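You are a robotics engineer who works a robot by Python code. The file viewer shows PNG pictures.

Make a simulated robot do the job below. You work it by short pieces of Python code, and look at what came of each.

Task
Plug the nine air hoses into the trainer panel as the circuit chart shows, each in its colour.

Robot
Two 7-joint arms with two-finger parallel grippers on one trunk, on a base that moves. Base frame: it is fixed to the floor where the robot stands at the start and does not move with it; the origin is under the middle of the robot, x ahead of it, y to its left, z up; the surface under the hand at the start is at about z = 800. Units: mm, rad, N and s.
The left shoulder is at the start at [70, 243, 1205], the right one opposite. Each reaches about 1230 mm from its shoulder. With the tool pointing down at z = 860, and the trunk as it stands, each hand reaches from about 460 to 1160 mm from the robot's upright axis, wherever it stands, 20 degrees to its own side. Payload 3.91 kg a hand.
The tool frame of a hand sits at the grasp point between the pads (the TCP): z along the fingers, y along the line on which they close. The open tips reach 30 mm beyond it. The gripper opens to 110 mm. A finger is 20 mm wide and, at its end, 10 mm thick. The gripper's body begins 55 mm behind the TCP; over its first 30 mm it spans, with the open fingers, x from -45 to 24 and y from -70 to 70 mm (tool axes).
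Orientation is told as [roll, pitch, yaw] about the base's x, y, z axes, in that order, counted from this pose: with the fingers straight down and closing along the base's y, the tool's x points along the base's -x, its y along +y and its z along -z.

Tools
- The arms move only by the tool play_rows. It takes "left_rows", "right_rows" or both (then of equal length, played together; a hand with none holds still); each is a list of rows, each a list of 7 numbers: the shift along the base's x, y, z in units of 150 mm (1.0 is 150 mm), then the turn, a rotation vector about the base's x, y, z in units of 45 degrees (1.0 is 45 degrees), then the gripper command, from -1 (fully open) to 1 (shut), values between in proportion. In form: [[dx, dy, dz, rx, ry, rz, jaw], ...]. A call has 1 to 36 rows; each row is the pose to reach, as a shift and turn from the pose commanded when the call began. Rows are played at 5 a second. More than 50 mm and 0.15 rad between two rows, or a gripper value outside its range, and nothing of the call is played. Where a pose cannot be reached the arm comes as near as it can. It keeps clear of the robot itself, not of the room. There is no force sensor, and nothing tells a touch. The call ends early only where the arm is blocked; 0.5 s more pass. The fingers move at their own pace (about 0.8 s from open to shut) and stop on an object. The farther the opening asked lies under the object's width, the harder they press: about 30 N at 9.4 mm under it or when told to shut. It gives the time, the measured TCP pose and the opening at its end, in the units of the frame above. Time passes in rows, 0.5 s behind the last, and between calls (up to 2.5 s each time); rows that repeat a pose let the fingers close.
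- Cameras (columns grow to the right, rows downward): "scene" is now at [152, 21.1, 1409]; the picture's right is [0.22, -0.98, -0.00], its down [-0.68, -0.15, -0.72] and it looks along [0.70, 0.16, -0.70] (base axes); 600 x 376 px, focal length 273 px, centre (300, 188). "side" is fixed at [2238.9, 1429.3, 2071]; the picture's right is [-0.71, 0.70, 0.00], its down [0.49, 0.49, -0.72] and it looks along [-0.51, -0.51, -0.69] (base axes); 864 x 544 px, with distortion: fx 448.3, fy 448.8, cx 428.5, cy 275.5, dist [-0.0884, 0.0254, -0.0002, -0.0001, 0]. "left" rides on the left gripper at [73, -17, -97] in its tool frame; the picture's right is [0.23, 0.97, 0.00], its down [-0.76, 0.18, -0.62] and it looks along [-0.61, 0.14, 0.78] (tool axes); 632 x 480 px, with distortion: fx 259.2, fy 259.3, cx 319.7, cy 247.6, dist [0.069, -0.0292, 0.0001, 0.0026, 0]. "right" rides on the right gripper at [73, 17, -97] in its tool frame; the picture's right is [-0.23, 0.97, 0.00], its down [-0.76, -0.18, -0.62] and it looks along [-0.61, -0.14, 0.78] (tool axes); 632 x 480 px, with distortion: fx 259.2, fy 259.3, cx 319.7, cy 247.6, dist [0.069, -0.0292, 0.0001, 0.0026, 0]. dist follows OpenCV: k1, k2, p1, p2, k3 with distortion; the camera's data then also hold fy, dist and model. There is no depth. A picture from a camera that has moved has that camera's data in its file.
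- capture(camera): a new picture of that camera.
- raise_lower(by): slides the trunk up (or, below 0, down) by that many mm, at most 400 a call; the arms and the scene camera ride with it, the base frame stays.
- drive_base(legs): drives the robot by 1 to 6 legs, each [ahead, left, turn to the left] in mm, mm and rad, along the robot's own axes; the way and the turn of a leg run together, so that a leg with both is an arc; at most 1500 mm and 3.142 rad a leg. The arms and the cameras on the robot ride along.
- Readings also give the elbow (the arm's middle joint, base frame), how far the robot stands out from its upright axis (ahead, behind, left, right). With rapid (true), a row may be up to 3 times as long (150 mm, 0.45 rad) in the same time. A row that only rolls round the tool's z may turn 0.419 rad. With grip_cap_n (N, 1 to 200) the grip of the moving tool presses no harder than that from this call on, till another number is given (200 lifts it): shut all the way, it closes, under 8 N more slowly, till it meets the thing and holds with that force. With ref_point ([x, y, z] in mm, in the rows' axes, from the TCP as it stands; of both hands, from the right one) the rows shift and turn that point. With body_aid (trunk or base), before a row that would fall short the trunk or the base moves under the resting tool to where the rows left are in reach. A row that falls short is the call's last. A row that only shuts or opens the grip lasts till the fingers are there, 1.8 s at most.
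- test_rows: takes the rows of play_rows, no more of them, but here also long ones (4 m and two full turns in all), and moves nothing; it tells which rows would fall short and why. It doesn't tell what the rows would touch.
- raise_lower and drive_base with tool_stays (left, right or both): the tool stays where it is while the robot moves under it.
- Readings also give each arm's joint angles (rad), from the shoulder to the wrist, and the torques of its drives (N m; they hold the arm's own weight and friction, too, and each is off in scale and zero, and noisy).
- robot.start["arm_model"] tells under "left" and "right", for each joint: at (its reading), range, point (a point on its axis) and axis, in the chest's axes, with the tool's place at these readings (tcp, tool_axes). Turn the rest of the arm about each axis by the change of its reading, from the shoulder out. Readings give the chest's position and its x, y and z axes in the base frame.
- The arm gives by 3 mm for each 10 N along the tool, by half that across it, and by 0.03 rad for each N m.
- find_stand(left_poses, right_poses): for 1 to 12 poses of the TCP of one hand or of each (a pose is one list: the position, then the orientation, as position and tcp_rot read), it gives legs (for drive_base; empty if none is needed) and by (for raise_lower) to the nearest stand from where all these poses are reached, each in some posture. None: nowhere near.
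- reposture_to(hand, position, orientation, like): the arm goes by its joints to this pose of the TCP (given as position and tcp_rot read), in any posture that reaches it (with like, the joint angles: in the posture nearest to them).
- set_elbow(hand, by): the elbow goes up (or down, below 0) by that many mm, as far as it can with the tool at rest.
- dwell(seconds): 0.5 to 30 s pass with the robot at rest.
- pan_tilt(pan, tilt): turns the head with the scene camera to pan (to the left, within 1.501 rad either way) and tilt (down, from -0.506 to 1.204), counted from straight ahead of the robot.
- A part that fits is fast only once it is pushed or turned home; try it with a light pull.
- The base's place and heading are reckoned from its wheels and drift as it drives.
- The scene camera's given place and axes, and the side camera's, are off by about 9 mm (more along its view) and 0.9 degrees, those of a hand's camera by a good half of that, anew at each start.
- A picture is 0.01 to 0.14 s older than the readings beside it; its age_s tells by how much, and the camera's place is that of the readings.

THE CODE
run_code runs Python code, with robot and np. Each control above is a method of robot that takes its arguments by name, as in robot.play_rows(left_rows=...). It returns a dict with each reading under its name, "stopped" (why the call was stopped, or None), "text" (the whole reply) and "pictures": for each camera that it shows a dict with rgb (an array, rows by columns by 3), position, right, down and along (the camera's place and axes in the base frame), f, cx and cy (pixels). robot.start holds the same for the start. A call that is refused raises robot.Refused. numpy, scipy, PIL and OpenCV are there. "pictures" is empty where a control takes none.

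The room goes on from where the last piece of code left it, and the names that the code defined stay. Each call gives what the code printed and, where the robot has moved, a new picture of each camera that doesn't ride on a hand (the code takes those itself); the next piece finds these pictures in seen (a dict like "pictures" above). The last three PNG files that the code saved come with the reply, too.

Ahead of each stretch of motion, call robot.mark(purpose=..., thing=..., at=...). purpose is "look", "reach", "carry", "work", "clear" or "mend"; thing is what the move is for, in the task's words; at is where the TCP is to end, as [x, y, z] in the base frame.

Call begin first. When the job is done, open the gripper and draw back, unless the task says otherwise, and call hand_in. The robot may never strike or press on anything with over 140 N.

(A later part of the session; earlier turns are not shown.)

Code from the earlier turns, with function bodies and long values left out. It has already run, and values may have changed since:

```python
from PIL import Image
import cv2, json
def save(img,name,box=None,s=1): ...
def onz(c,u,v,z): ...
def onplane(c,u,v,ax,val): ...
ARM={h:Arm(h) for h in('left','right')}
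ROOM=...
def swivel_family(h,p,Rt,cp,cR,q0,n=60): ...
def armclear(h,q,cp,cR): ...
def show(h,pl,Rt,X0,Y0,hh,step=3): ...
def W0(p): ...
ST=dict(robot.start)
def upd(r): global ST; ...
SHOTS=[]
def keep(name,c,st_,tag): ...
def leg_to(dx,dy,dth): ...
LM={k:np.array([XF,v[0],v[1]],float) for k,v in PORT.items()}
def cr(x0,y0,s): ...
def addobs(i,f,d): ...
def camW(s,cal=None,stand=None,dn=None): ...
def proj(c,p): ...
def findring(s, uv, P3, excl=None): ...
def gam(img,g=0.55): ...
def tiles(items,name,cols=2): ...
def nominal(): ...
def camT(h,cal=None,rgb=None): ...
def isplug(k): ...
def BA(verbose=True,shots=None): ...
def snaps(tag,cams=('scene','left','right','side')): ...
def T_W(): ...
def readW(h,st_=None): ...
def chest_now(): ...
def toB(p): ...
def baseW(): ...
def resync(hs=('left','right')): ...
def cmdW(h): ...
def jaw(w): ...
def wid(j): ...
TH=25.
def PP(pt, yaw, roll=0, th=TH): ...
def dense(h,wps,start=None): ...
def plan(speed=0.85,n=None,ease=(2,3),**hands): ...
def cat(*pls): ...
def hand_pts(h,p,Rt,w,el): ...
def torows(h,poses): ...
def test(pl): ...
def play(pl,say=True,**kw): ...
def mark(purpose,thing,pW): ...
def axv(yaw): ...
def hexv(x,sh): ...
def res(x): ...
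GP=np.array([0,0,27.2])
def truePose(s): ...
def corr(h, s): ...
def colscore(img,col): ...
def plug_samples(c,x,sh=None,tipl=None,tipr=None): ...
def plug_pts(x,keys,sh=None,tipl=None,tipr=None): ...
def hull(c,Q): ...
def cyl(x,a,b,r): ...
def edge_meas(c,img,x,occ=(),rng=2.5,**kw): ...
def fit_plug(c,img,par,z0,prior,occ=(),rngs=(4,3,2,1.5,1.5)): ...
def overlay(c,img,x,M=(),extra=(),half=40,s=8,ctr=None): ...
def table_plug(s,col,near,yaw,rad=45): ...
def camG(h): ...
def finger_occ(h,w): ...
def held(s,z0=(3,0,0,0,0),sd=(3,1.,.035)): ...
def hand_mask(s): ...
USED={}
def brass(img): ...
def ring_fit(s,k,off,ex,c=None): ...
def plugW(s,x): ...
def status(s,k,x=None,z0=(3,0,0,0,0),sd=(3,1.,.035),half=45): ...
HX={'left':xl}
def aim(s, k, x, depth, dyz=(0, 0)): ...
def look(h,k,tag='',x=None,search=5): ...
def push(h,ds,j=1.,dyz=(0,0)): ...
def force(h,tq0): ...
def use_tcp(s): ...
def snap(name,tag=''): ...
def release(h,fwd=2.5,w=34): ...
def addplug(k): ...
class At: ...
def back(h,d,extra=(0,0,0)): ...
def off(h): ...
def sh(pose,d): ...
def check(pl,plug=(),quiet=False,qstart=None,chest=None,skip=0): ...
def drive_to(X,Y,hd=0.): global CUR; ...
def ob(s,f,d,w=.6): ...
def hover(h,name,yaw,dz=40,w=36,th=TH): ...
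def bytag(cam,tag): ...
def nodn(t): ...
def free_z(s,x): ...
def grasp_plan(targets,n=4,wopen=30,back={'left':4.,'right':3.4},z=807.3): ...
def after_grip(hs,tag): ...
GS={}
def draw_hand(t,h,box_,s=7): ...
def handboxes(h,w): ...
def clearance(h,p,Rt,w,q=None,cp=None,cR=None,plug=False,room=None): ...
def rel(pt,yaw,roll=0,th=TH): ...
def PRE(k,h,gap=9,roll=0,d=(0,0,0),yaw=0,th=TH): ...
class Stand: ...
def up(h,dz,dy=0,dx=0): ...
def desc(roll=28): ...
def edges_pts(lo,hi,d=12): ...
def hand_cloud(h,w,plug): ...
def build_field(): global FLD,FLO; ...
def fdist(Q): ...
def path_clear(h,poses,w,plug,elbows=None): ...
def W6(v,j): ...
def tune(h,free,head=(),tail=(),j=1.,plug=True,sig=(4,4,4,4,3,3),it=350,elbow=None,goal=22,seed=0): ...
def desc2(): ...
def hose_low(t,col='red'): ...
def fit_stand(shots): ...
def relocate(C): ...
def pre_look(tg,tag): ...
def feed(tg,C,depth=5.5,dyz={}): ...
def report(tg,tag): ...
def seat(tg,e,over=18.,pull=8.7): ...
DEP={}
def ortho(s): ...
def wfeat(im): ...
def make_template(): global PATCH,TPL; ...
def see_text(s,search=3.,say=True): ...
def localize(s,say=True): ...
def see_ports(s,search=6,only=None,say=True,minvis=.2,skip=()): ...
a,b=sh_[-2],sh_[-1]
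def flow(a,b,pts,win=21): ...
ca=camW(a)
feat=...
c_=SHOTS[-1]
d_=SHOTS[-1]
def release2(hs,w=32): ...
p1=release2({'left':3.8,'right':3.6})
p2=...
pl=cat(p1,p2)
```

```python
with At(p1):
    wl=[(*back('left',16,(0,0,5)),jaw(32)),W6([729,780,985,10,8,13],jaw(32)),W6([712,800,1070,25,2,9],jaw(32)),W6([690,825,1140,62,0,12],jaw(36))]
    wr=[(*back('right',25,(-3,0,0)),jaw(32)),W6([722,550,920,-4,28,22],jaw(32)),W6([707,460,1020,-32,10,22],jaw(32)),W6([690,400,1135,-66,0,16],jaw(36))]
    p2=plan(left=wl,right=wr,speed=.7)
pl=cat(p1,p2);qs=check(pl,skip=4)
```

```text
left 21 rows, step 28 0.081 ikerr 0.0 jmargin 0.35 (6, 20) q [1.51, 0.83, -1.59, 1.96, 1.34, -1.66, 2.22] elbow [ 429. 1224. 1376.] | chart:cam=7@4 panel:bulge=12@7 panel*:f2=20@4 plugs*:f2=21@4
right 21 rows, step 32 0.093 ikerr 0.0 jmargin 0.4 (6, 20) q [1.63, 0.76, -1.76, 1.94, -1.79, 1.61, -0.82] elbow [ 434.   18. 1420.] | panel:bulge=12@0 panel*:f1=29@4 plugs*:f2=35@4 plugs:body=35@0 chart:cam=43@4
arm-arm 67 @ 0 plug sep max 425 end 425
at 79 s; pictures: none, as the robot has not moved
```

```python
best=None
with At(p1):
    for x1,z1,y1 in[(x,z,y) for x in(733,737,741) for z in(955,965) for y in(18,25,32)]:
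        wl=[W6([x1,778,z1,y1,12,25],jaw(32)),W6([718,790,985,44,6,24],jaw(32)),W6([706,805,1070,54,0,21],jaw(32)),W6([690,825,1140,68,0,16],jaw(36))]
        ps,Rr,js,s_=dense('left',wl);i=np.searchsorted(s_,np.linspace(0,s_[-1],60)).clip(0,len(s_)-1);d=path_clear('left',list(zip(ps[i],Rr[i].as_matrix())),32,False)
        sc_=d[4:].min()+min(0,d[:4].min()-4)*3
        if best is None or sc_>best[0]: best=(sc_,wl,(x1,z1,y1),d[:30].round())
    print(best[0],best[2],best[3]);p2=plan(left=best[1],right=wr,speed=.7)
pl=cat(p1,p2);qs=check(pl,skip=3)
if check.min>=11:
    mark('clear','second red hose',pl['left'][-1][0]);play(pl)
    C=snaps('after X 1P');save(np.hstack([C['left']['rgb'],C['right']['rgb']]),'a.png',None,1.3);save(C['scene']['rgb'],'b.png',(200,110,480,320),5);save(C['side']['rgb'],'c.png',(360,100,480,240),7)
```

```text
8.380837440490723 (733, 965, 18) [ 5.  6.  7.  7.  9.  9.  9.  8.  9.  9.  9. 10. 11. 12. 13. 14. 14. 15. 15. 16. 16. 16. 17. 17. 18. 18. 18. 18. 18. 18.]
left 21 rows, step 27 0.08 ikerr 0.0 jmargin 0.22 (6, 20) q [1.42, 0.81, -1.48, 1.96, 1.26, -1.78, 2.33] elbow [ 435. 1213. 1344.] | plugs*:f1=7@3 panel*:f2=11@3 chart:cam=14@6 panel:bulge=16@0
right 21 rows, step 32 0.093 ikerr 0.0 jmargin 0.4 (6, 20) q [1.63, 0.76, -1.76, 1.94, -1.79, 1.61, -0.82] elbow [ 434.   18. 1420.] | panel:bulge=12@0 panel*:f2=19@3 plugs*:f1=21@3 plugs:body=35@0 chart:cam=43@4
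arm-arm 67 @ 2 plug sep max 425 end 425
right grip pt [ 690.8  402.2 1134.9] read-cmd [ 0.8  2.3 -0.1] [-4. -3. -1.] w 35.7 q [1.66, 0.761, -1.782, 1.96, -1.782, 1.6, -0.799] elbow [ 427.   16. 1430.]
left grip pt [ 691.2  827.8 1139.9] read-cmd [ 1.1  2.8 -0.1] [-2. -4.  6.] w 35.7 q [1.426, 0.815, -1.482, 1.974, 1.262, -1.785, 2.339] elbow [ 427. 1213. 1347.]
at 84 s; pictures: scene, side, a.png, b.png, c.png
```

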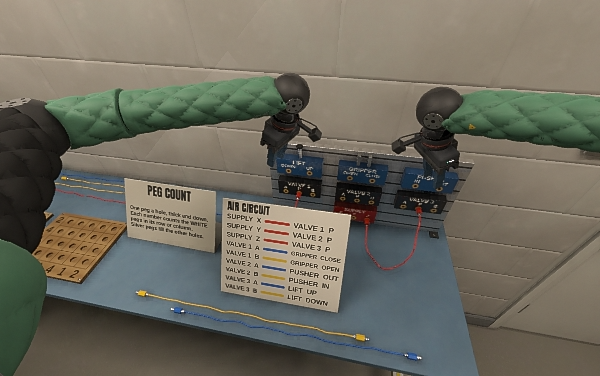

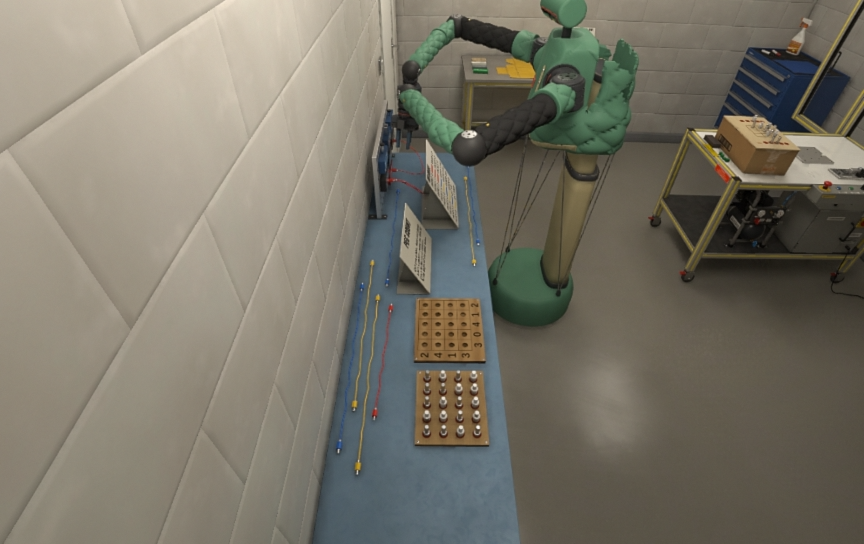

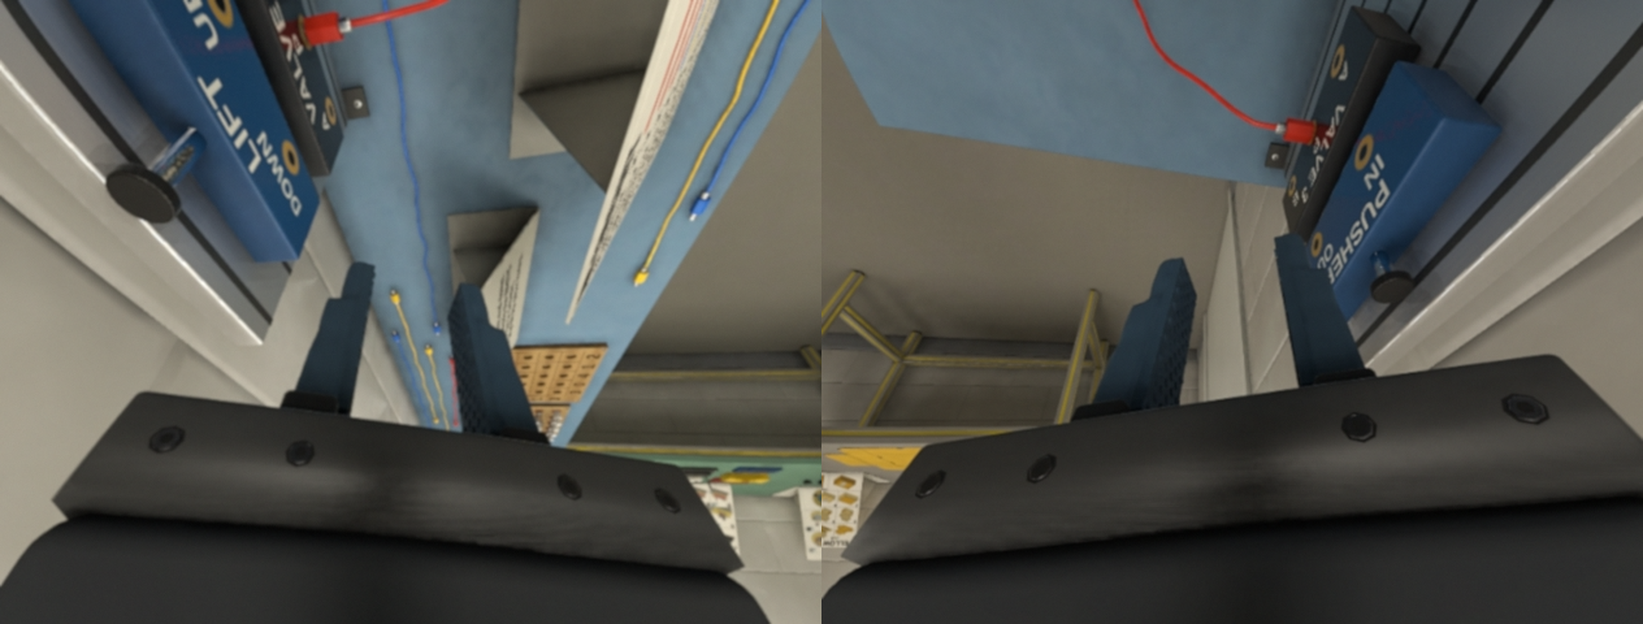

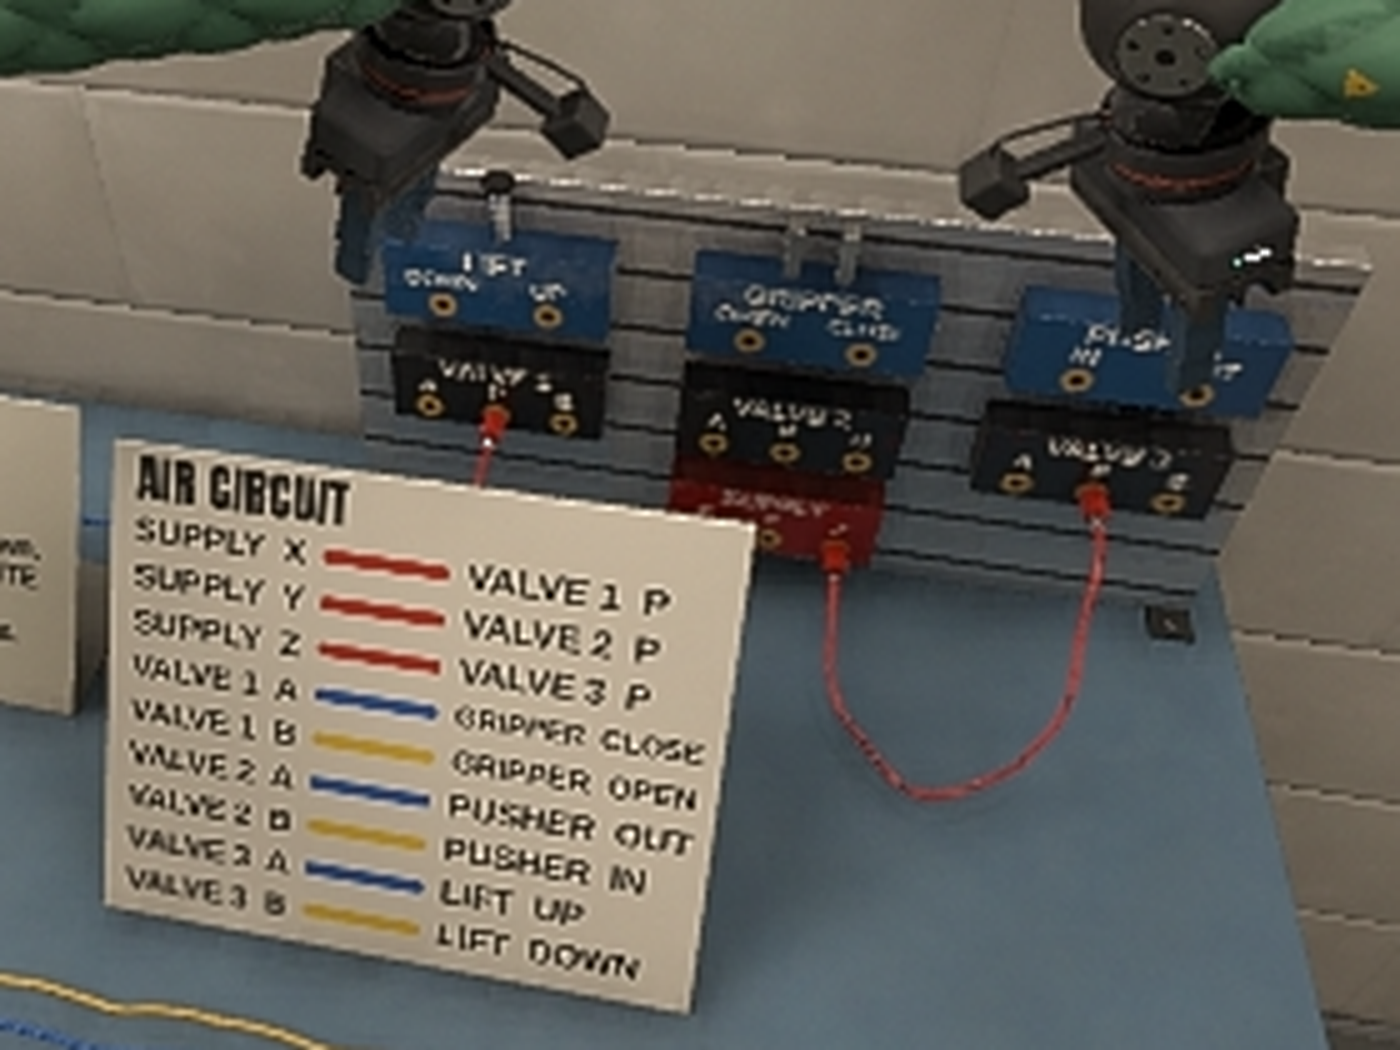

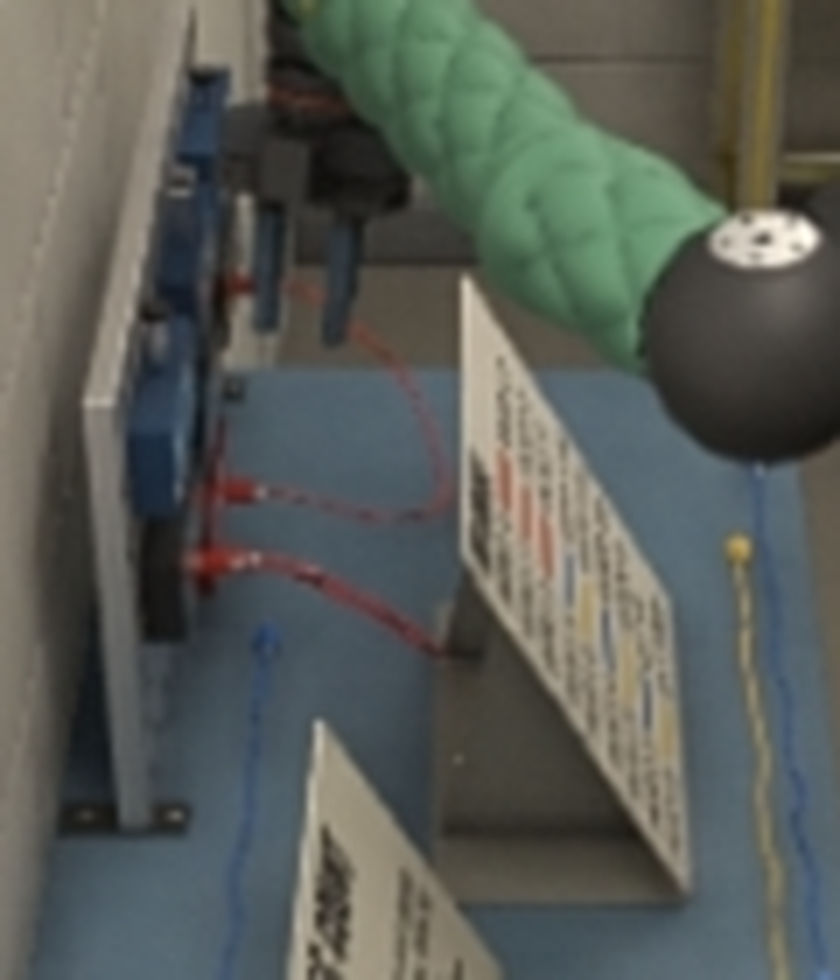

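```python
for h in ARM: see_ports(C[h],5);localize(C[h])
cl=camW(C['left']);c1=camW(SHOTS[1]);cD=camW(SHOTS[3])
print('gusset L base',onz(cl,520/1.3,93/1.3,805),onz(cl,645/1.3,68/1.3,805),onz(c1,1105/2,385/2,805),'gusset R base',onz(c1,980/2,287/2,805),onz(c1,1113/2,153/2,805))
yl=onz(cl,520/1.3,93/1.3,805)[1];yr=onz(c1,980/2,287/2,805)[1]
print('rear edge L',onplane(cl,604/1.3,190/1.3,1,yl),'R',onplane(c1,1143/2,317/2,1,yr))
save(gam(SHOTS[1]['rgb'],.7),'a.png',(440,10,632,260),5)
```

```text
left ports: UP(2.2,5.0;n26) DOWN(1.4,2.3;n80) 1A(0.4,1.9)
left letters: 5 [-0.1  0.1]
left dn [-0.  -2.3  0.6] [ 1.7  1.5 -1.6] res px 0.17 tip sd [0.32, 0.22, 0.35]
right ports: IN(1.5,-0.0;n80) 3B(1.0,0.1) 3A(1.4,-0.0)
right letters: 1 [0.1 0.2]
right dn [-0.5 -0.3 -0.3] [ 0.1  1.8 -0.6] res px 0.15 tip sd [0.45, 0.37, 0.59]
gusset L base [604.7 885.9 805. ] [483.5 882.  805. ] [604.1 885.3 805. ] gusset R base [606.9 671.7 805. ] [475.9 668.9 805. ]
rear edge L [564.6 885.9 995.8] R [570.1 671.7 975. ]
at 84 s; pictures: a.png
```

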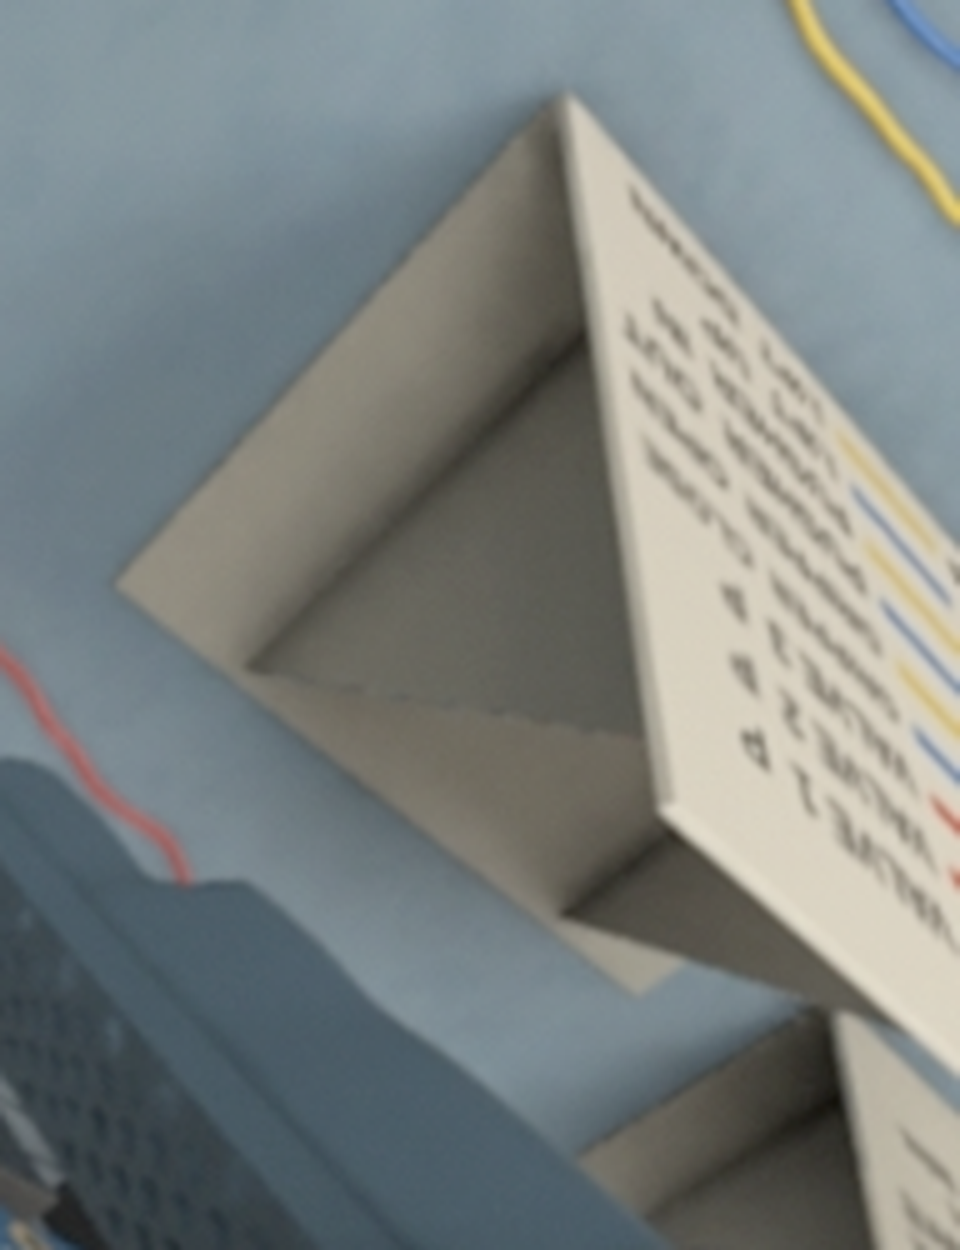

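```python
def tri_pts(a,b,c,d=6):
    a,b,c=[np.array(v,float) for v in(a,b,c)];n=int(max(np.linalg.norm(b-a),np.linalg.norm(c-a))/d)+1
    return np.array([a+(b-a)*i/n+(c-a)*j/n for i in range(n+1) for j in range(n+1-i)])
ROOM['chart']=np.vstack([ROOM['chart']]+[tri_pts([445,y,805],[607,y,805],[563,y,1010]) for y in(671,885)])
ROOM['peg']=np.vstack([ROOM['peg']]+[tri_pts([568,y,805],[695,y,805],[655,y,950]) for y in(1098,1303)])
build_field()
REF=bytag('scene','far1')
def far_locate(s):
    xs=np.arange(330,680,2.);ys=np.arange(1360,1740,2.);Gx,Gy=np.meshgrid(xs,ys,indexing='ij');G=np.stack([Gx,Gy,0*Gx+813],-1)
    def orth(t):
        uv=proj(camW(t),G.reshape(-1,3)).reshape(*Gx.shape,2).astype(np.float32);im=cv2.remap(t['rgb'],uv[...,0],uv[...,1],cv2.INTER_CUBIC).astype(np.float32);return cv2.GaussianBlur(im[...,0]-.3*im[...,2],(0,0),1.)
    A=orth(REF)
    for it in range(2):
        B=orth(s);m=25;cc=cv2.matchTemplate(B,A[m:-m,m:-m],cv2.TM_CCOEFF_NORMED);i,j=np.unravel_index(cc.argmax(),cc.shape);Wm=np.array([[1,0,j],[0,1,i]],np.float32)
        rho,Wm=cv2.findTransformECC(A[m:-m,m:-m].copy(),B,Wm,cv2.MOTION_EUCLIDEAN,(3,100,1e-5));c=camW(s);s['obs']={}
        for n,(x,y) in enumerate([(400,1420),(600,1420),(400,1680),(600,1680)]):
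            q=Wm@[(y-ys[m])/2,(x-xs[m])/2,1];LM[f'brd{n}']=np.array([x,y,813.]);s['obs'][f'brd{n}']=(*proj(c,[xs[0]+q[1]*2,ys[0]+q[0]*2,813])[0],.25)
        print('match',round(rho,3));fit_stand([s])
mark('reach','third red hose',[737,1897,835])
drive_to(-25,1672)
C=snaps('far2');far_locate(C['scene'])
cs=camW(C['scene']);im=np.array(Image.fromarray(C['scene']['rgb']).resize((1500,940),Image.BICUBIC))
for k in('redAL','redAR','yelBR','yelBL','yelAL','bluFL','bluFR','pegTL','tabBL','tabFL'): cv2.circle(im,tuple(((proj(cs,LM[k])[0]+.5)*2.5).astype(int).tolist()),3,(0,255,0),-1)
save(im[380:],'a.png')
```

```text
leg [13.78, 1064.184, 0.021]
base (array([ -34.4, 1661.5]), np.float64(0.013798987936783802)) stopped None
match 0.987
stand: base [ -33.  1662.3] 0.22 moved [  1.4   0.8 -10. ] max res 0.4 [[0.0, 0.0, 0.0]]
match 0.987
stand: base [ -32.9 1662.4] 0.21 moved [ 0.   0.1 -0.2] max res 0.0 [[0.0, 0.0, 0.0]]
at 90 s; pictures: scene, side, a.png
```

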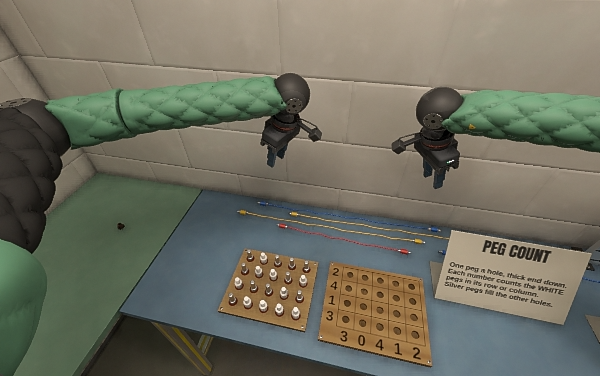

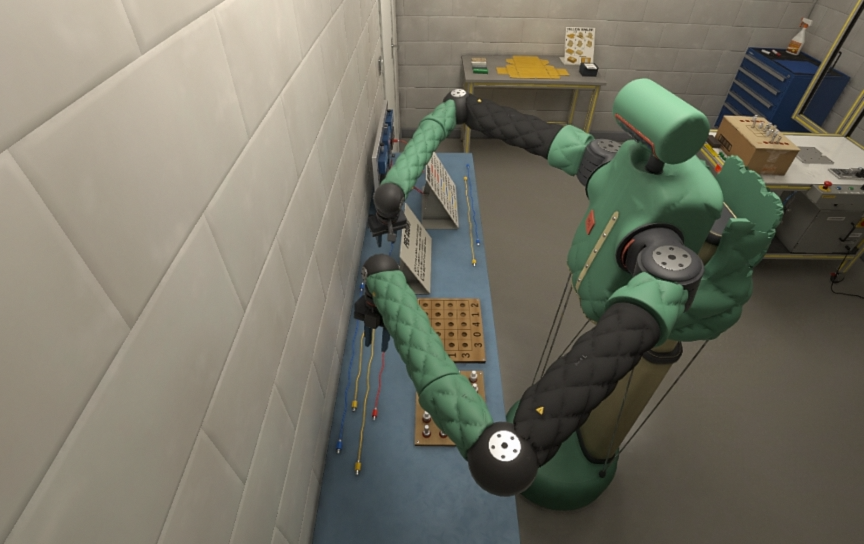

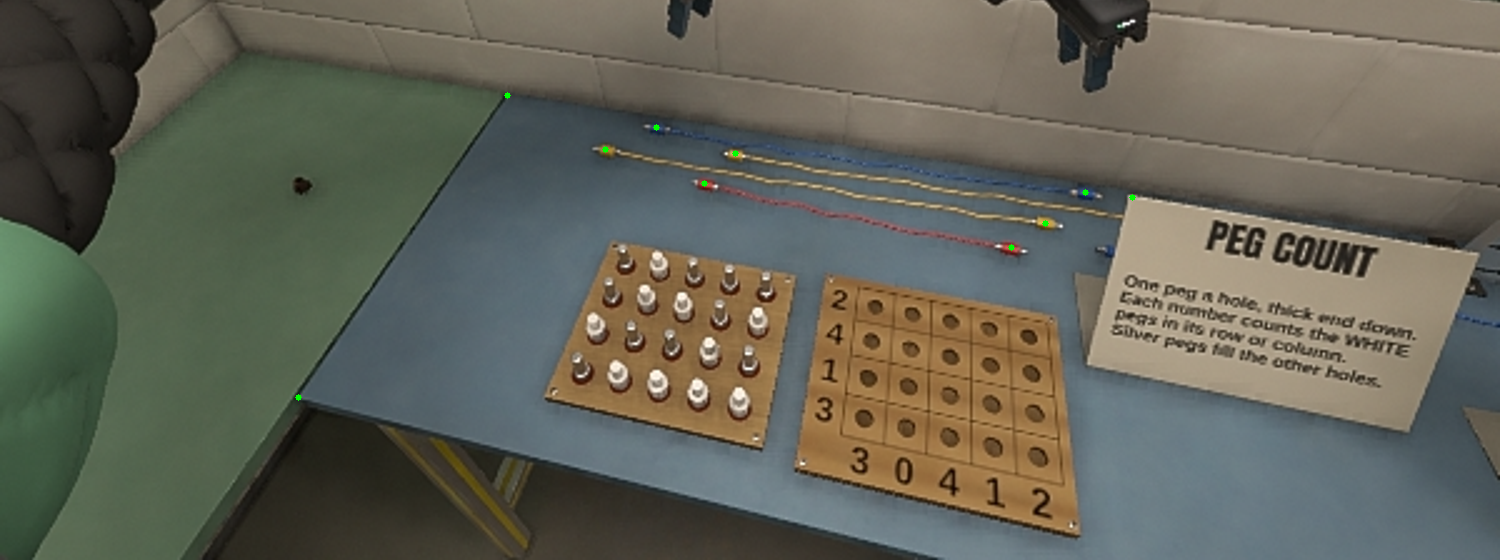

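```python
def hover(h,name,yaw,dz=36,w=36,th=TH): return (*PP(np.r_[LM[name][:2],807.3+dz]-axv(yaw)*4,yaw,0,th),jaw(w))
def see_table(tg,tag,rad=25):
    C=snaps(tag);X={};os_=[]
    for h,(col,near,yaw) in tg.items(): X[h],o=table_plug(C[h],col,near,yaw,rad);os_.append(o)
    save(np.hstack(os_),'a.png');save(np.hstack([C['left']['rgb'],C['right']['rgb']]),'b.png');return C,X
pl=plan(left=[hover('left','redAL',82,150,36,21),hover('left','redAL',87)],right=[hover('right','redAR',-86,150,36,21),hover('right','redAR',-93)])
qs=check(pl)
if check.min>15:
    mark('reach','third red hose, both plugs',pl['left'][-1][0]);play(pl)
    C,X=see_table({'left':('red',LM['redAL'],87),'right':('red',LM['redAR'],-93)},'pre redA')
```

```text
left 10 rows, step 40 0.053 ikerr 0.0 jmargin 0.24 (6, 0) q [1.15, 0.62, -1.67, 1.58, 0.97, -1.61, 2.59] elbow [ 462. 2187. 1212.] | 
right 10 rows, step 39 0.093 ikerr 0.0 jmargin 0.42 (6, 0) q [1.33, 0.56, -1.94, 1.6, -1.97, 1.51, -0.33] elbow [ 509. 1163. 1276.] | 
arm-arm 124 @ 9 plug sep max 436 end 436
left grip pt [ 738.8 1895.4  841.4] read-cmd [ 1.6  1.9 -2. ] [ 2. -0.  4.] w 35.7 q [1.155, 0.63, -1.663, 1.609, 0.967, -1.627, 2.602] elbow [ 456. 2195. 1214.]
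right grip pt [ 717.3 1457.1  842.5] read-cmd [ 0.1 -0.8 -0.9] [-1.  2.  3.] w 35.7 q [1.342, 0.571, -1.937, 1.632, -1.976, 1.513, -0.314] elbow [ 505. 1159. 1282.]
left red plug at [ 736.2 1894.9  808. ] yaw 88.4 roll 1 n 57 rms 0.48
right red plug at [ 715.5 1456.2  808. ] yaw -94.1 roll -1 n 60 rms 0.51
at 93 s; pictures: scene, side, a.png, b.png
```

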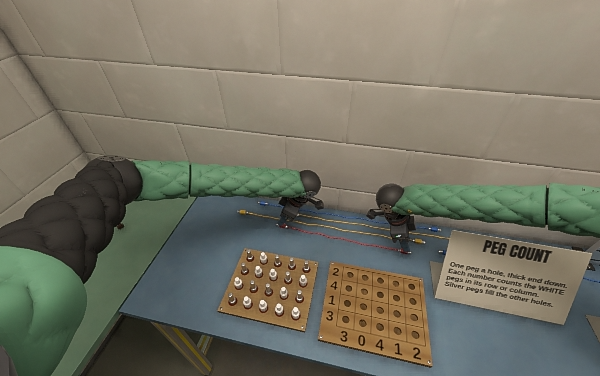

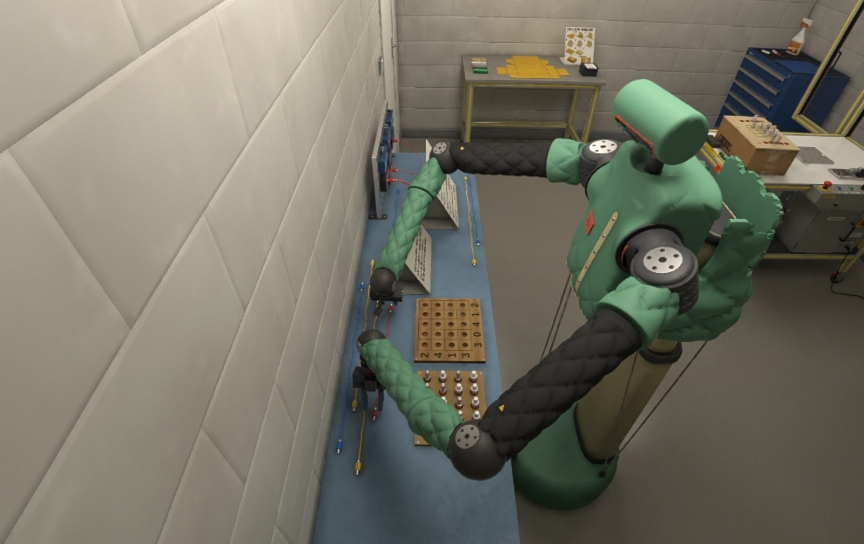

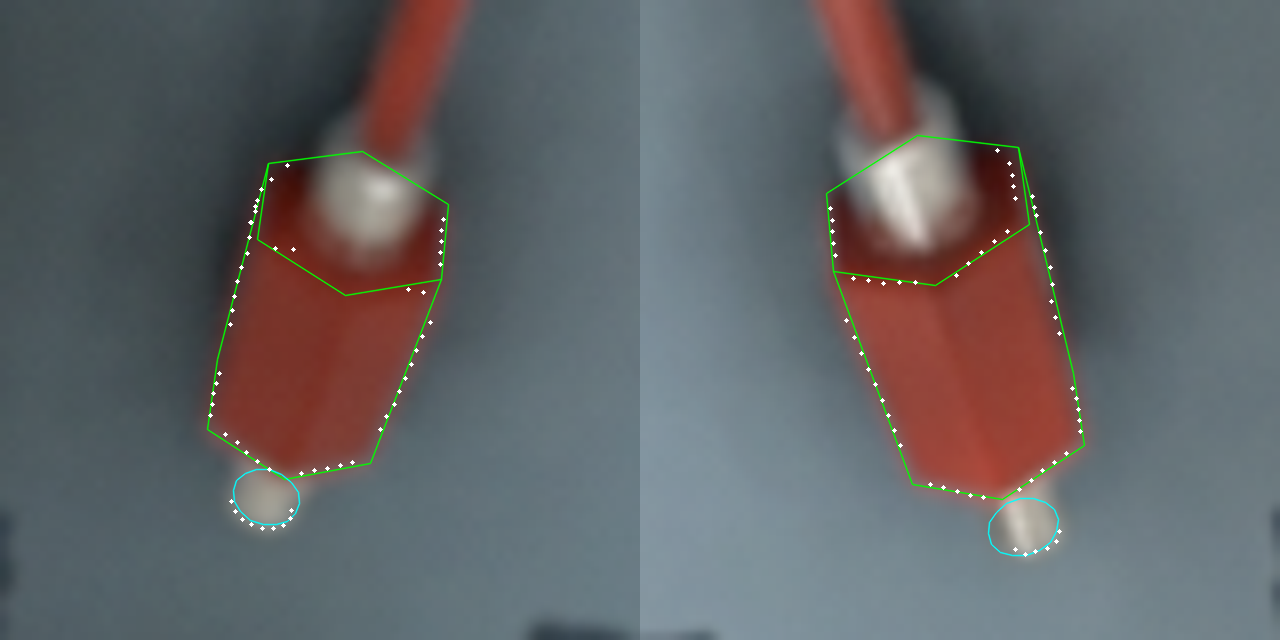

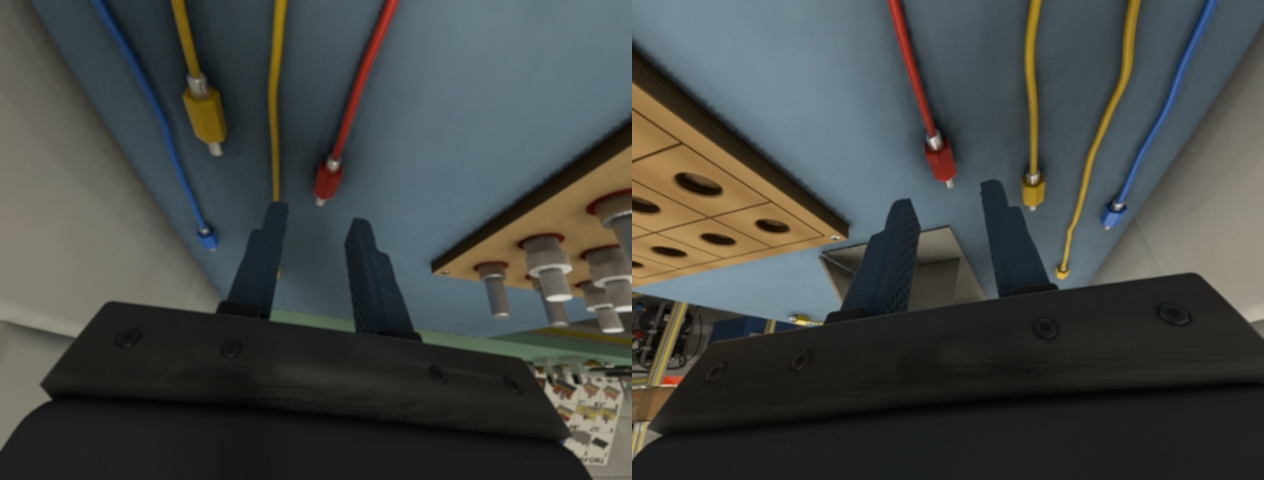

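```python
def after_grip(hs,tag):
    os_=[]
    for h in hs:
        s=snap(h,tag);GS[h]=s;p,Rt=readW(h);z0=0.5*(808.2-(p+Rt@GP)[2])+.45
        HX[h],o=held(s,z0=(4,z0,0,0,0),sd=(3,.35,.012));os_.append(o)
    save(np.hstack(os_),'held.png')
pl=grasp_plan({h:(X[h],C[h]) for h in ARM},wopen=26,back={'left':4.,'right':4.5});check(pl);play(pl)
after_grip(ARM,'grip redA')
```

```text
left 6 rows, step 14 0.008 ikerr 0.0 jmargin 0.39 (6, 0) q [1.12, 0.59, -1.67, 1.54, 0.96, -1.59, 2.61] elbow [ 463. 2177. 1192.] | 
right 6 rows, step 14 0.009 ikerr 0.0 jmargin 0.5 (6, 0) q [1.3, 0.53, -1.94, 1.56, -1.98, 1.48, -0.31] elbow [ 509. 1175. 1254.] | 
arm-arm 117 @ 4 plug sep max 434 end 427
right grip pt [ 716.  1462.1  808.2] read-cmd [0.4 0.6 0.1] [-0.  1. -3.] w 14.4 q [1.299, 0.543, -1.941, 1.578, -1.99, 1.485, -0.295] elbow [ 503. 1169. 1258.]
left grip pt [ 735.3 1890.5  807.7] read-cmd [ 0.8  1.4 -1.6] [ 2.  4. -4.] w 14.8 q [1.122, 0.604, -1.674, 1.559, 0.949, -1.593, 2.615] elbow [ 456. 2180. 1196.]
left held: centre [6.03, 0.89, 0.84] yaw,pitch [-0. -0.] tip [29.03, 0.88, 0.83] n 35 rms 0.39
right held: centre [5.62, 0.19, 0.37] yaw,pitch [-0.  -0.1] tip [28.62, 0.18, 0.32] n 25 rms 0.55
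at 95 s; pictures: scene, side, held.png
```

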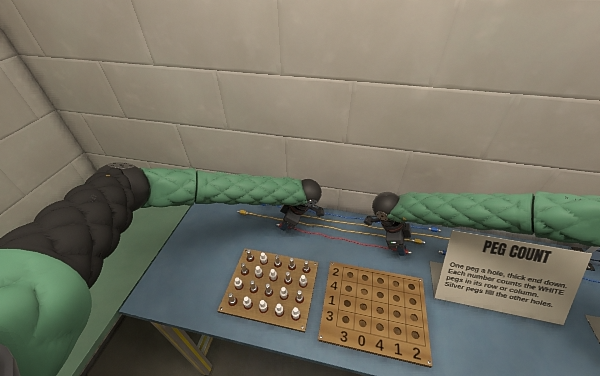

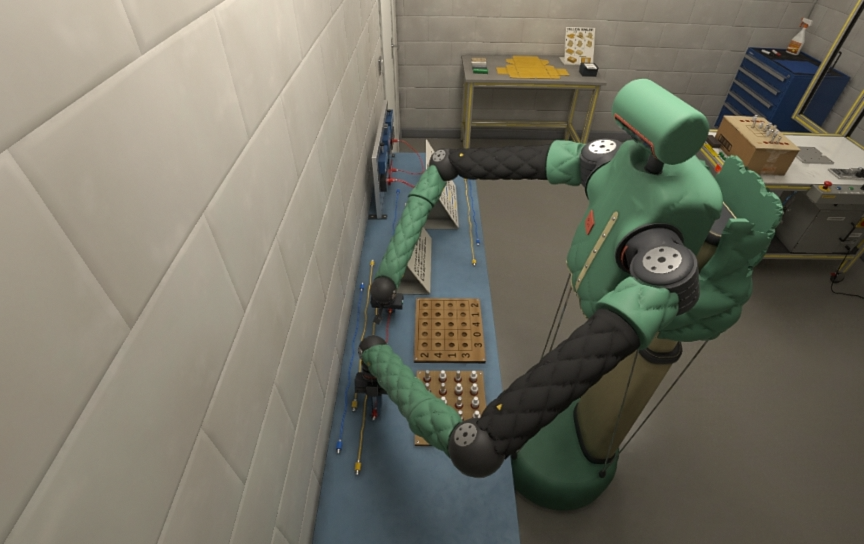

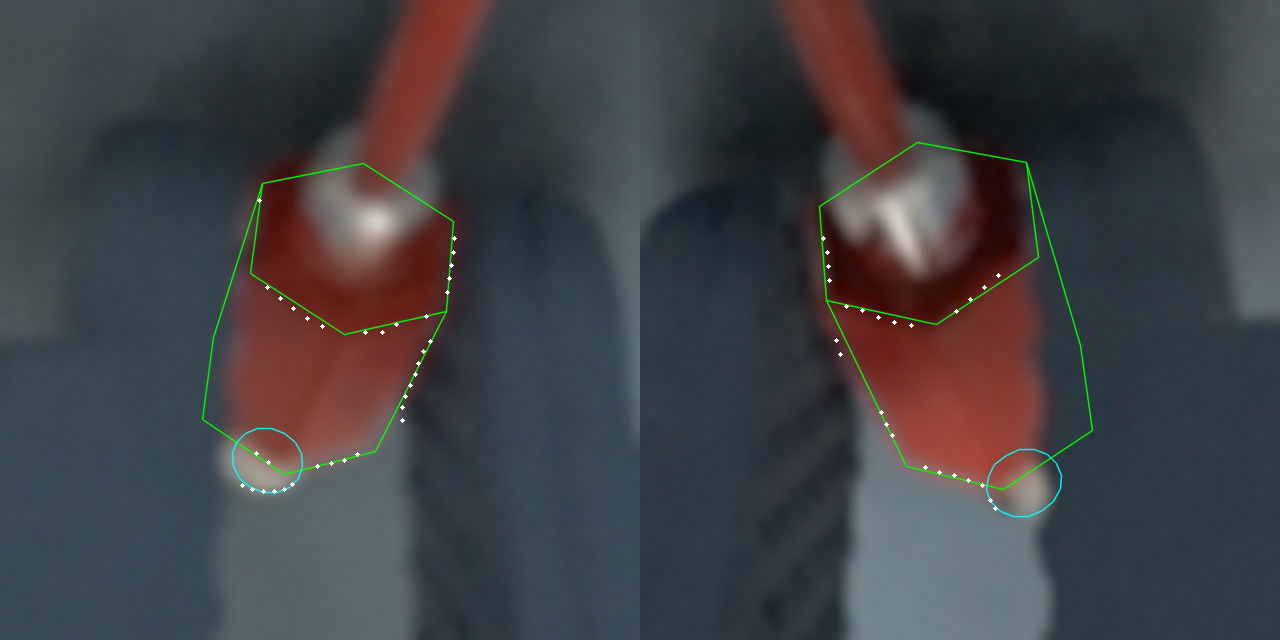

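```python
def debias():
    for h in ARM:
        x=HX[h].copy();x[0]+={'left':-.6,'right':.3}[h];x[1]={'left':.4,'right':-.1}[h];x[2]+={'left':-.15,'right':-.25}[h];x[3]=0;HX[h]=x
debias();print(HX)
lift=plan(left=[(*up('left',60,-8),1.),(*rel([745,180,1165],52),1.)],right=[(*up('right',60,8),1.),(*rel([745,-180,1165],-52),1.)])
qs=check(lift,plug=ARM,skip=2)
def seq(steps):
    # chain plans; steps are functions giving plans
    pls=[]
    for f in steps:
        if pls:
            with At(cat(*pls)): pls.append(f())
        else: pls.append(f())
    return pls
def sim(steps,plug=ARM,q=None):
    pls=seq(steps);q={h:np.array(ST[h+'_joint angles'],float) for h in ARM};keepq={h:ST[h+'_joint angles'] for h in ARM}
    for i,p in enumerate(pls):
        print(' step',i)
        with At(cat(*pls[:i]) if i else {}):
            q=check(p,plug=plug)
            for h in ARM: ST[h+'_joint angles']=q[h]
    for h in ARM: ST[h+'_joint angles']=keepq[h]
    return pls
steps=[lambda:plan(left=[W6([712,790,1085,48,0,25],1),W6([715,730,1050,38,0,25],1)],right=[W6([712,445,1010,-48,5,25],1),W6([716,545,900,-15,15,25],1),(*PRE('Y','right',9,15),1.)]),
 lambda:plan(left=[W6([716,640,1020,30,0,25],1),W6([720,585,960,10,0,25],1),(*PRE('2P','left',9),1.)],right=[W6([715,480,950,-15,20,25],1),W6([640,400,1050,-50,0,20],1)]),
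 lambda:plan(left=[W6([700,600,1050,25,0,20],1),W6([600,750,1160,55,0,15],1),W6([400,1000,1050,80,0,20],1),hover('left','bluL',90)],right=[W6([500,390,1000,-70,0,20],1),hover('right','bluR',-90)]),
 lambda:plan(left=[W6([380,1020,1000,85,0,25],1),W6([520,940,1150,70,0,25],1),W6([705,850,1130,55,0,25],1),W6([715,640,1000,30,0,25],1),(*PRE('2A','left',9),1.)],right=[W6([385,420,1000,-85,0,25],1),W6([520,340,1150,-70,0,25],1),W6([705,260,1130,-55,0,25],1),(*PRE('OUT','right',9),1.)]),
 lambda:plan(left=[W6([700,650,1050,25,0,20],1),W6([600,850,1160,55,0,15],1),W6([420,1130,1050,80,0,20],1),hover('left','yelL',90)],right=[W6([600,400,1120,-40,0,20],1),W6([420,480,1000,-75,0,20],1),hover('right','yelR',-90)])]
for X0,Y0 in((-50,640),(-50,720)):
    print('=====',X0,Y0)
    with Stand(lift,qs,X0,Y0): sim(steps)
```

```text
{'left': array([ 5.4,  0.4,  0.7,  0. , -0. ,  0. ]), 'right': array([ 5.9, -0.1,  0.1,  0. , -0. ,  0. ])}
left 12 rows, step 38 0.103 ikerr 0.0 jmargin 0.2 (6, 10) q [1.5, 0.73, -1.56, 2.0, 1.14, -1.8, 2.14] elbow [ 470. 2237. 1370.] | 
right 12 rows, step 39 0.114 ikerr 0.0 jmargin 0.36 (6, 7) q [1.73, 0.7, -1.84, 2.0, -1.88, 1.63, -0.93] elbow [ 482. 1097. 1458.] | 
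arm-arm 66 @ 7 plug sep max 424 end 359
===== -50 640
 step 0
left 14 rows, step 14 0.037 ikerr 0.0 jmargin 0.21 (6, 0) q [1.39, 0.58, -1.66, 1.9, 0.97, -1.63, 2.01] elbow [ 493. 1146. 1316.] | panel*:plug=32@13 panel:body=47@7
right 14 rows, step 40 0.116 ikerr 0.0 jmargin 0.39 (6, 0) q [1.41, 0.58, -2.07, 1.76, -2.38, 0.74, -1.44] elbow [ 492.  126. 1309.] | panel*:plug=9@13 plugs*:g2=19@13 chart:cam=21@8 panel:body=38@4
arm-arm 70 @ 11 plug sep max 376 end 249
 step 1
left 12 rows, step 29 0.084 ikerr 0.0 jmargin 0.37 (6, 0) q [1.34, 0.37, -1.78, 1.73, 0.85, -1.28, 1.53] elbow [ 530. 1044. 1275.] | panel*:plug=8@11 chart:cam=31@11 panel:bulge=37@11
right 12 rows, step 40 0.116 ikerr 0.0 jmargin 0.41 (4, 9) q [1.64, 0.84, -1.96, 2.1, -2.0, 1.45, -0.93] elbow [ 418.   16. 1414.] | panel*:plug=9@0 plugs*:f2=13@1 panel:bulge=39@0 chart:wrist=52@0
arm-arm -1 @ 5 plug sep max 241 end 224
 step 2
left 26 rows, step 40 0.116 ikerr 0.011 jmargin 0.0 (4, 18) q [1.25, 1.18, -2.15, 2.3, 0.72, -1.48, 2.96] elbow [ 244. 1368. 1308.] | panel*:plug=9@0 chart:cam=32@0 panel:bulge=36@1
right 26 rows, step 15 0.037 ikerr 0.0 jmargin 0.17 (4, 15) q [1.23, 0.78, -2.11, 2.28, -2.25, 1.63, 0.14] elbow [ 408.   38. 1246.] | 
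arm-arm 6 @ 3 plug sep max 652 end 652
 step 3
left 28 rows, step 40 0.118 ikerr 0.0 jmargin 0.0 (4, 5) q [1.5, 0.41, -1.98, 1.78, 0.92, -1.13, 1.62] elbow [ 536. 1065. 1349.] | chart:cam=3@25 panel*:plug=9@27 panel:bulge=37@27
right 28 rows, step 36 0.105 ikerr 0.0 jmargin 0.03 (4, 6) q [1.63, 0.99, -1.97, 1.98, -2.12, 1.03, -1.95] elbow [ 358.  -37. 1404.] | panel*:plug=9@26 panel:bulge=43@26
arm-arm 157 @ 21 plug sep max 647 end 298
 step 4
left 27 rows, step 40 0.117 ikerr 0.0 jmargin 0.09 (4, 18) q [1.35, 1.39, -2.19, 2.17, 0.73, -1.32, 2.68] elbow [ 148. 1406. 1353.] | chart:cam=-7@1 panel*:plug=10@0 panel:bulge=36@1
right 27 rows, step 27 0.078 ikerr 0.0 jmargin 0.1 (4, 17) q [1.19, 0.51, -2.01, 2.16, -2.11, 1.71, 0.25] elbow [ 478.  163. 1203.] | panel*:plug=13@0 panel:bulge=48@0 chart:body=56@26
arm-arm 109 @ 5 plug sep max 658 end 650
===== -50 720
 step 0
left 15 rows, step 17 0.047 ikerr 0.0 jmargin 0.2 (6, 0) q [1.4, 0.44, -1.66, 1.83, 0.99, -1.67, 2.07] elbow [ 526. 1156. 1310.] | panel*:plug=32@14 panel:body=49@9
right 15 rows, step 39 0.114 ikerr 0.0 jmargin 0.39 (6, 0) q [1.42, 0.71, -2.08, 1.79, -2.37, 0.68, -1.54] elbow [ 455.  148. 1318.] | panel*:plug=9@14 plugs*:g2=19@14 chart:cam=21@9 panel:body=37@5
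arm-arm 70 @ 13 plug sep max 406 end 249
 step 1
left 12 rows, step 29 0.084 ikerr 0.0 jmargin 0.34 (6, 0) q [1.34, 0.23, -1.78, 1.63, 0.87, -1.3, 1.57] elbow [ 548. 1049. 1271.] | panel*:plug=8@11 chart:cam=31@11 panel:bulge=37@11
right 12 rows, step 40 0.116 ikerr 0.0 jmargin 0.41 (4, 10) q [1.67, 0.98, -2.0, 2.1, -2.02, 1.41, -1.06] elbow [ 360.   45. 1417.] | panel*:plug=9@0 plugs*:f2=13@1 panel:bulge=39@0 chart:wrist=52@0
arm-arm -1 @ 5 plug sep max 241 end 224
 step 2
left 26 rows, step 40 0.116 ikerr 0.016 jmargin 0.0 (4, 18) q [0.97, 1.07, -1.83, 2.31, 0.72, -1.67, 3.0] elbow [ 264. 1416. 1228.] | panel*:plug=9@0 chart:cam=32@0 panel:bulge=36@1
right 26 rows, step 15 0.037 ikerr 0.0 jmargin 0.15 (4, 16) q [1.26, 0.95, -2.15, 2.3, -2.33, 1.57, 0.01] elbow [ 346.   52. 1277.] | 
arm-arm 6 @ 3 plug sep max 652 end 652
 step 3
left 28 rows, step 40 0.118 ikerr 0.0 jmargin 0.0 (4, 5) q [1.34, 0.32, -1.78, 1.69, 0.86, -1.28, 1.55] elbow [ 539. 1094. 1274.] | chart:cam=3@25 panel*:plug=9@27 panel:bulge=37@27
right 28 rows, step 36 0.105 ikerr 0.0 jmargin 0.0 (4, 6) q [1.66, 1.1, -2.0, 1.95, -2.07, 0.97, -2.1] elbow [ 308.    9. 1409.] | panel*:plug=9@26 panel:bulge=43@26
arm-arm 157 @ 21 plug sep max 647 end 298
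 step 4
left 27 rows, step 40 0.117 ikerr 0.0 jmargin 0.05 (4, 19) q [0.99, 1.3, -1.81, 2.23, 0.71, -1.48, 2.75] elbow [ 174. 1471. 1295.] | chart:cam=-7@1 panel*:plug=10@0 panel:bulge=36@1
right 27 rows, step 27 0.078 ikerr 0.0 jmargin 0.06 (4, 17) q [1.21, 0.67, -2.06, 2.22, -2.19, 1.66, 0.17] elbow [ 441.  166. 1228.] | panel*:plug=13@0 panel:bulge=48@0 chart:body=56@26
arm-arm 109 @ 5 plug sep max 658 end 650
at 95 s; pictures: none, as the robot has not moved
```

```python
for X0,Y0 in((-150,660),):
    print('=====',X0,Y0)
    with Stand(lift,qs,X0,Y0): sim(steps)
```

```text
===== -150 660
 step 0
left 15 rows, step 18 0.049 ikerr 0.0 jmargin 0.21 (6, 0) q [1.41, 0.48, -1.64, 1.64, 1.0, -1.56, 1.87] elbow [ 419. 1116. 1319.] | panel*:plug=32@14 panel:body=48@9
right 15 rows, step 40 0.117 ikerr 0.0 jmargin 0.39 (6, 0) q [1.4, 0.54, -2.01, 1.53, -2.16, 0.65, -1.72] elbow [ 402.  167. 1302.] | panel*:plug=9@14 plugs*:g2=19@14 chart:cam=21@9 panel:bulge=38@14
arm-arm 71 @ 14 plug sep max 396 end 249
 step 1
left 12 rows, step 29 0.084 ikerr 0.0 jmargin 0.45 (6, 0) q [1.34, 0.28, -1.74, 1.46, 0.93, -1.2, 1.36] elbow [ 443. 1015. 1273.] | panel*:plug=8@11 chart:cam=31@11 panel:bulge=37@11
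right 12 rows, step 40 0.116 ikerr 0.0 jmargin 0.56 (3, 0) q [1.63, 0.79, -1.93, 1.87, -1.95, 1.4, -1.11] elbow [ 337.   56. 1411.] | panel*:plug=9@0 plugs*:f2=13@1 panel:bulge=39@0 chart:wrist=52@0
arm-arm -1 @ 5 plug sep max 241 end 224
 step 2
left 26 rows, step 40 0.116 ikerr 0.0 jmargin 0.19 (4, 18) q [1.03, 1.11, -1.76, 2.14, 0.8, -1.58, 2.79] elbow [ 160. 1367. 1255.] | panel*:plug=9@0 chart:cam=32@0 panel:bulge=36@1
right 26 rows, step 15 0.037 ikerr 0.0 jmargin 0.35 (4, 17) q [1.29, 0.79, -2.06, 2.13, -2.17, 1.56, -0.04] elbow [ 313.   53. 1273.] | 
arm-arm 6 @ 3 plug sep max 652 end 652
 step 3
left 28 rows, step 40 0.118 ikerr 0.0 jmargin 0.11 (6, 9) q [1.33, 0.36, -1.73, 1.51, 0.92, -1.19, 1.34] elbow [ 432. 1057. 1273.] | chart:cam=3@25 panel*:plug=9@27 panel:bulge=37@27
right 28 rows, step 36 0.105 ikerr 0.0 jmargin 0.22 (4, 6) q [1.61, 0.89, -1.93, 1.72, -1.99, 0.97, -2.13] elbow [ 297.   16. 1401.] | panel*:plug=9@26 panel:bulge=43@26
arm-arm 157 @ 21 plug sep max 647 end 298
 step 4
left 27 rows, step 40 0.117 ikerr 0.0 jmargin 0.26 (6, 12) q [1.06, 1.28, -1.75, 2.03, 0.82, -1.41, 2.56] elbow [  93. 1406. 1302.] | chart:cam=-7@1 panel*:plug=10@0 panel:bulge=36@1
right 27 rows, step 27 0.078 ikerr 0.0 jmargin 0.28 (4, 17) q [1.26, 0.54, -1.99, 2.01, -2.06, 1.63, 0.06] elbow [ 385.  168. 1240.] | panel*:plug=13@0 panel:bulge=48@0 chart:body=56@26
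arm-arm 109 @ 5 plug sep max 658 end 650
at 95 s; pictures: none, as the robot has not moved
```

```python
mark('carry','third red hose to SUPPLY Y and VALVE 2 P',PRE('Y','right',9,15)[0])
lift=plan(left=[(*up('left',60,-8),1.),(*rel([790,180,1170],52),1.)],right=[(*up('right',60,8),1.),(*rel([790,-180,1170],-52),1.)])
qs=check(lift,plug=ARM,skip=2)
if check.min>25:
    play(lift)
    drive_to(-140,655)
    C=snaps('panel3');relocate(C)
    save(C['scene']['rgb'],'a.png',(130,60,480,300),4)
    for h in ARM: print(h,cmdW(h)[0]+cmdW(h)[1]@GP)
```

```text
left 12 rows, step 38 0.103 ikerr 0.0 jmargin 0.22 (6, 8) q [1.51, 0.7, -1.56, 1.89, 1.13, -1.78, 2.07] elbow [ 481. 2223. 1374.] | 
right 12 rows, step 40 0.115 ikerr 0.0 jmargin 0.37 (6, 6) q [1.73, 0.67, -1.83, 1.89, -1.88, 1.61, -1.0] elbow [ 492. 1112. 1460.] | 
arm-arm 66 @ 7 plug sep max 423 end 359
left grip pt [ 758.4 1846.5 1167.4] read-cmd [ 1.9  1.5 -2.7] [-1. -2. -2.] w 14.8 q [1.515, 0.703, -1.557, 1.913, 1.134, -1.782, 2.077] elbow [ 473. 2225. 1379.]
right grip pt [ 761.2 1487.  1171.8] read-cmd [3.5 2.  1.8] [ 2. -1. -1.] w 14.4 q [1.733, 0.675, -1.822, 1.909, -1.878, 1.62, -0.991] elbow [ 484. 1111. 1465.]
leg [-110.687, -1006.726, 0.0]
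base (array([-136.5,  652.5]), np.float64(0.025605092708334998)) stopped None
scene ports: OUT(-2.8,0.4) IN(-2.8,0.5) CLOSE(-2.8,0.7) OPEN(-2.9,0.7) UP(-3.0,0.8) 3B(-2.6,0.5) 3A(-2.6,0.6) 2B(-2.7,0.7) 1A(-2.9,1.0)
stand: base [-129.2  648.7] 1.11 moved [ 7.3 -3.8 -6.2] max res 0.2 [[0.0, -0.0, -0.2]]
left ports: UP(-0.9,2.9;n80) DOWN(-0.7,2.0;n80) 1A(-0.9,1.4)
right ports: IN(1.2,0.3) CLOSE(1.5,0.2;n80) 3B(1.0,0.5) 3A(1.1,0.6)
scene ports: OUT(0.1,-0.2) IN(0.1,-0.2) CLOSE(0.1,-0.2) OPEN(0.0,-0.2) UP(0.0,-0.2) 3B(0.1,-0.2) 3A(0.1,-0.2) 2B(0.0,-0.1) 1A(0.0,-0.1)
stand: base [-130.1  649.5] 1.01 moved [-1.   0.8 -1.7] max res 1.1 [[0.3, 0.1, -0.3], [-0.4, -0.2, -0.9], [0.2, 0.1, -0.1]]
left [ 656.1  834.1 1168.2]
right [ 659.4  476.1 1171. ]
at 104 s; pictures: scene, side, a.png
```

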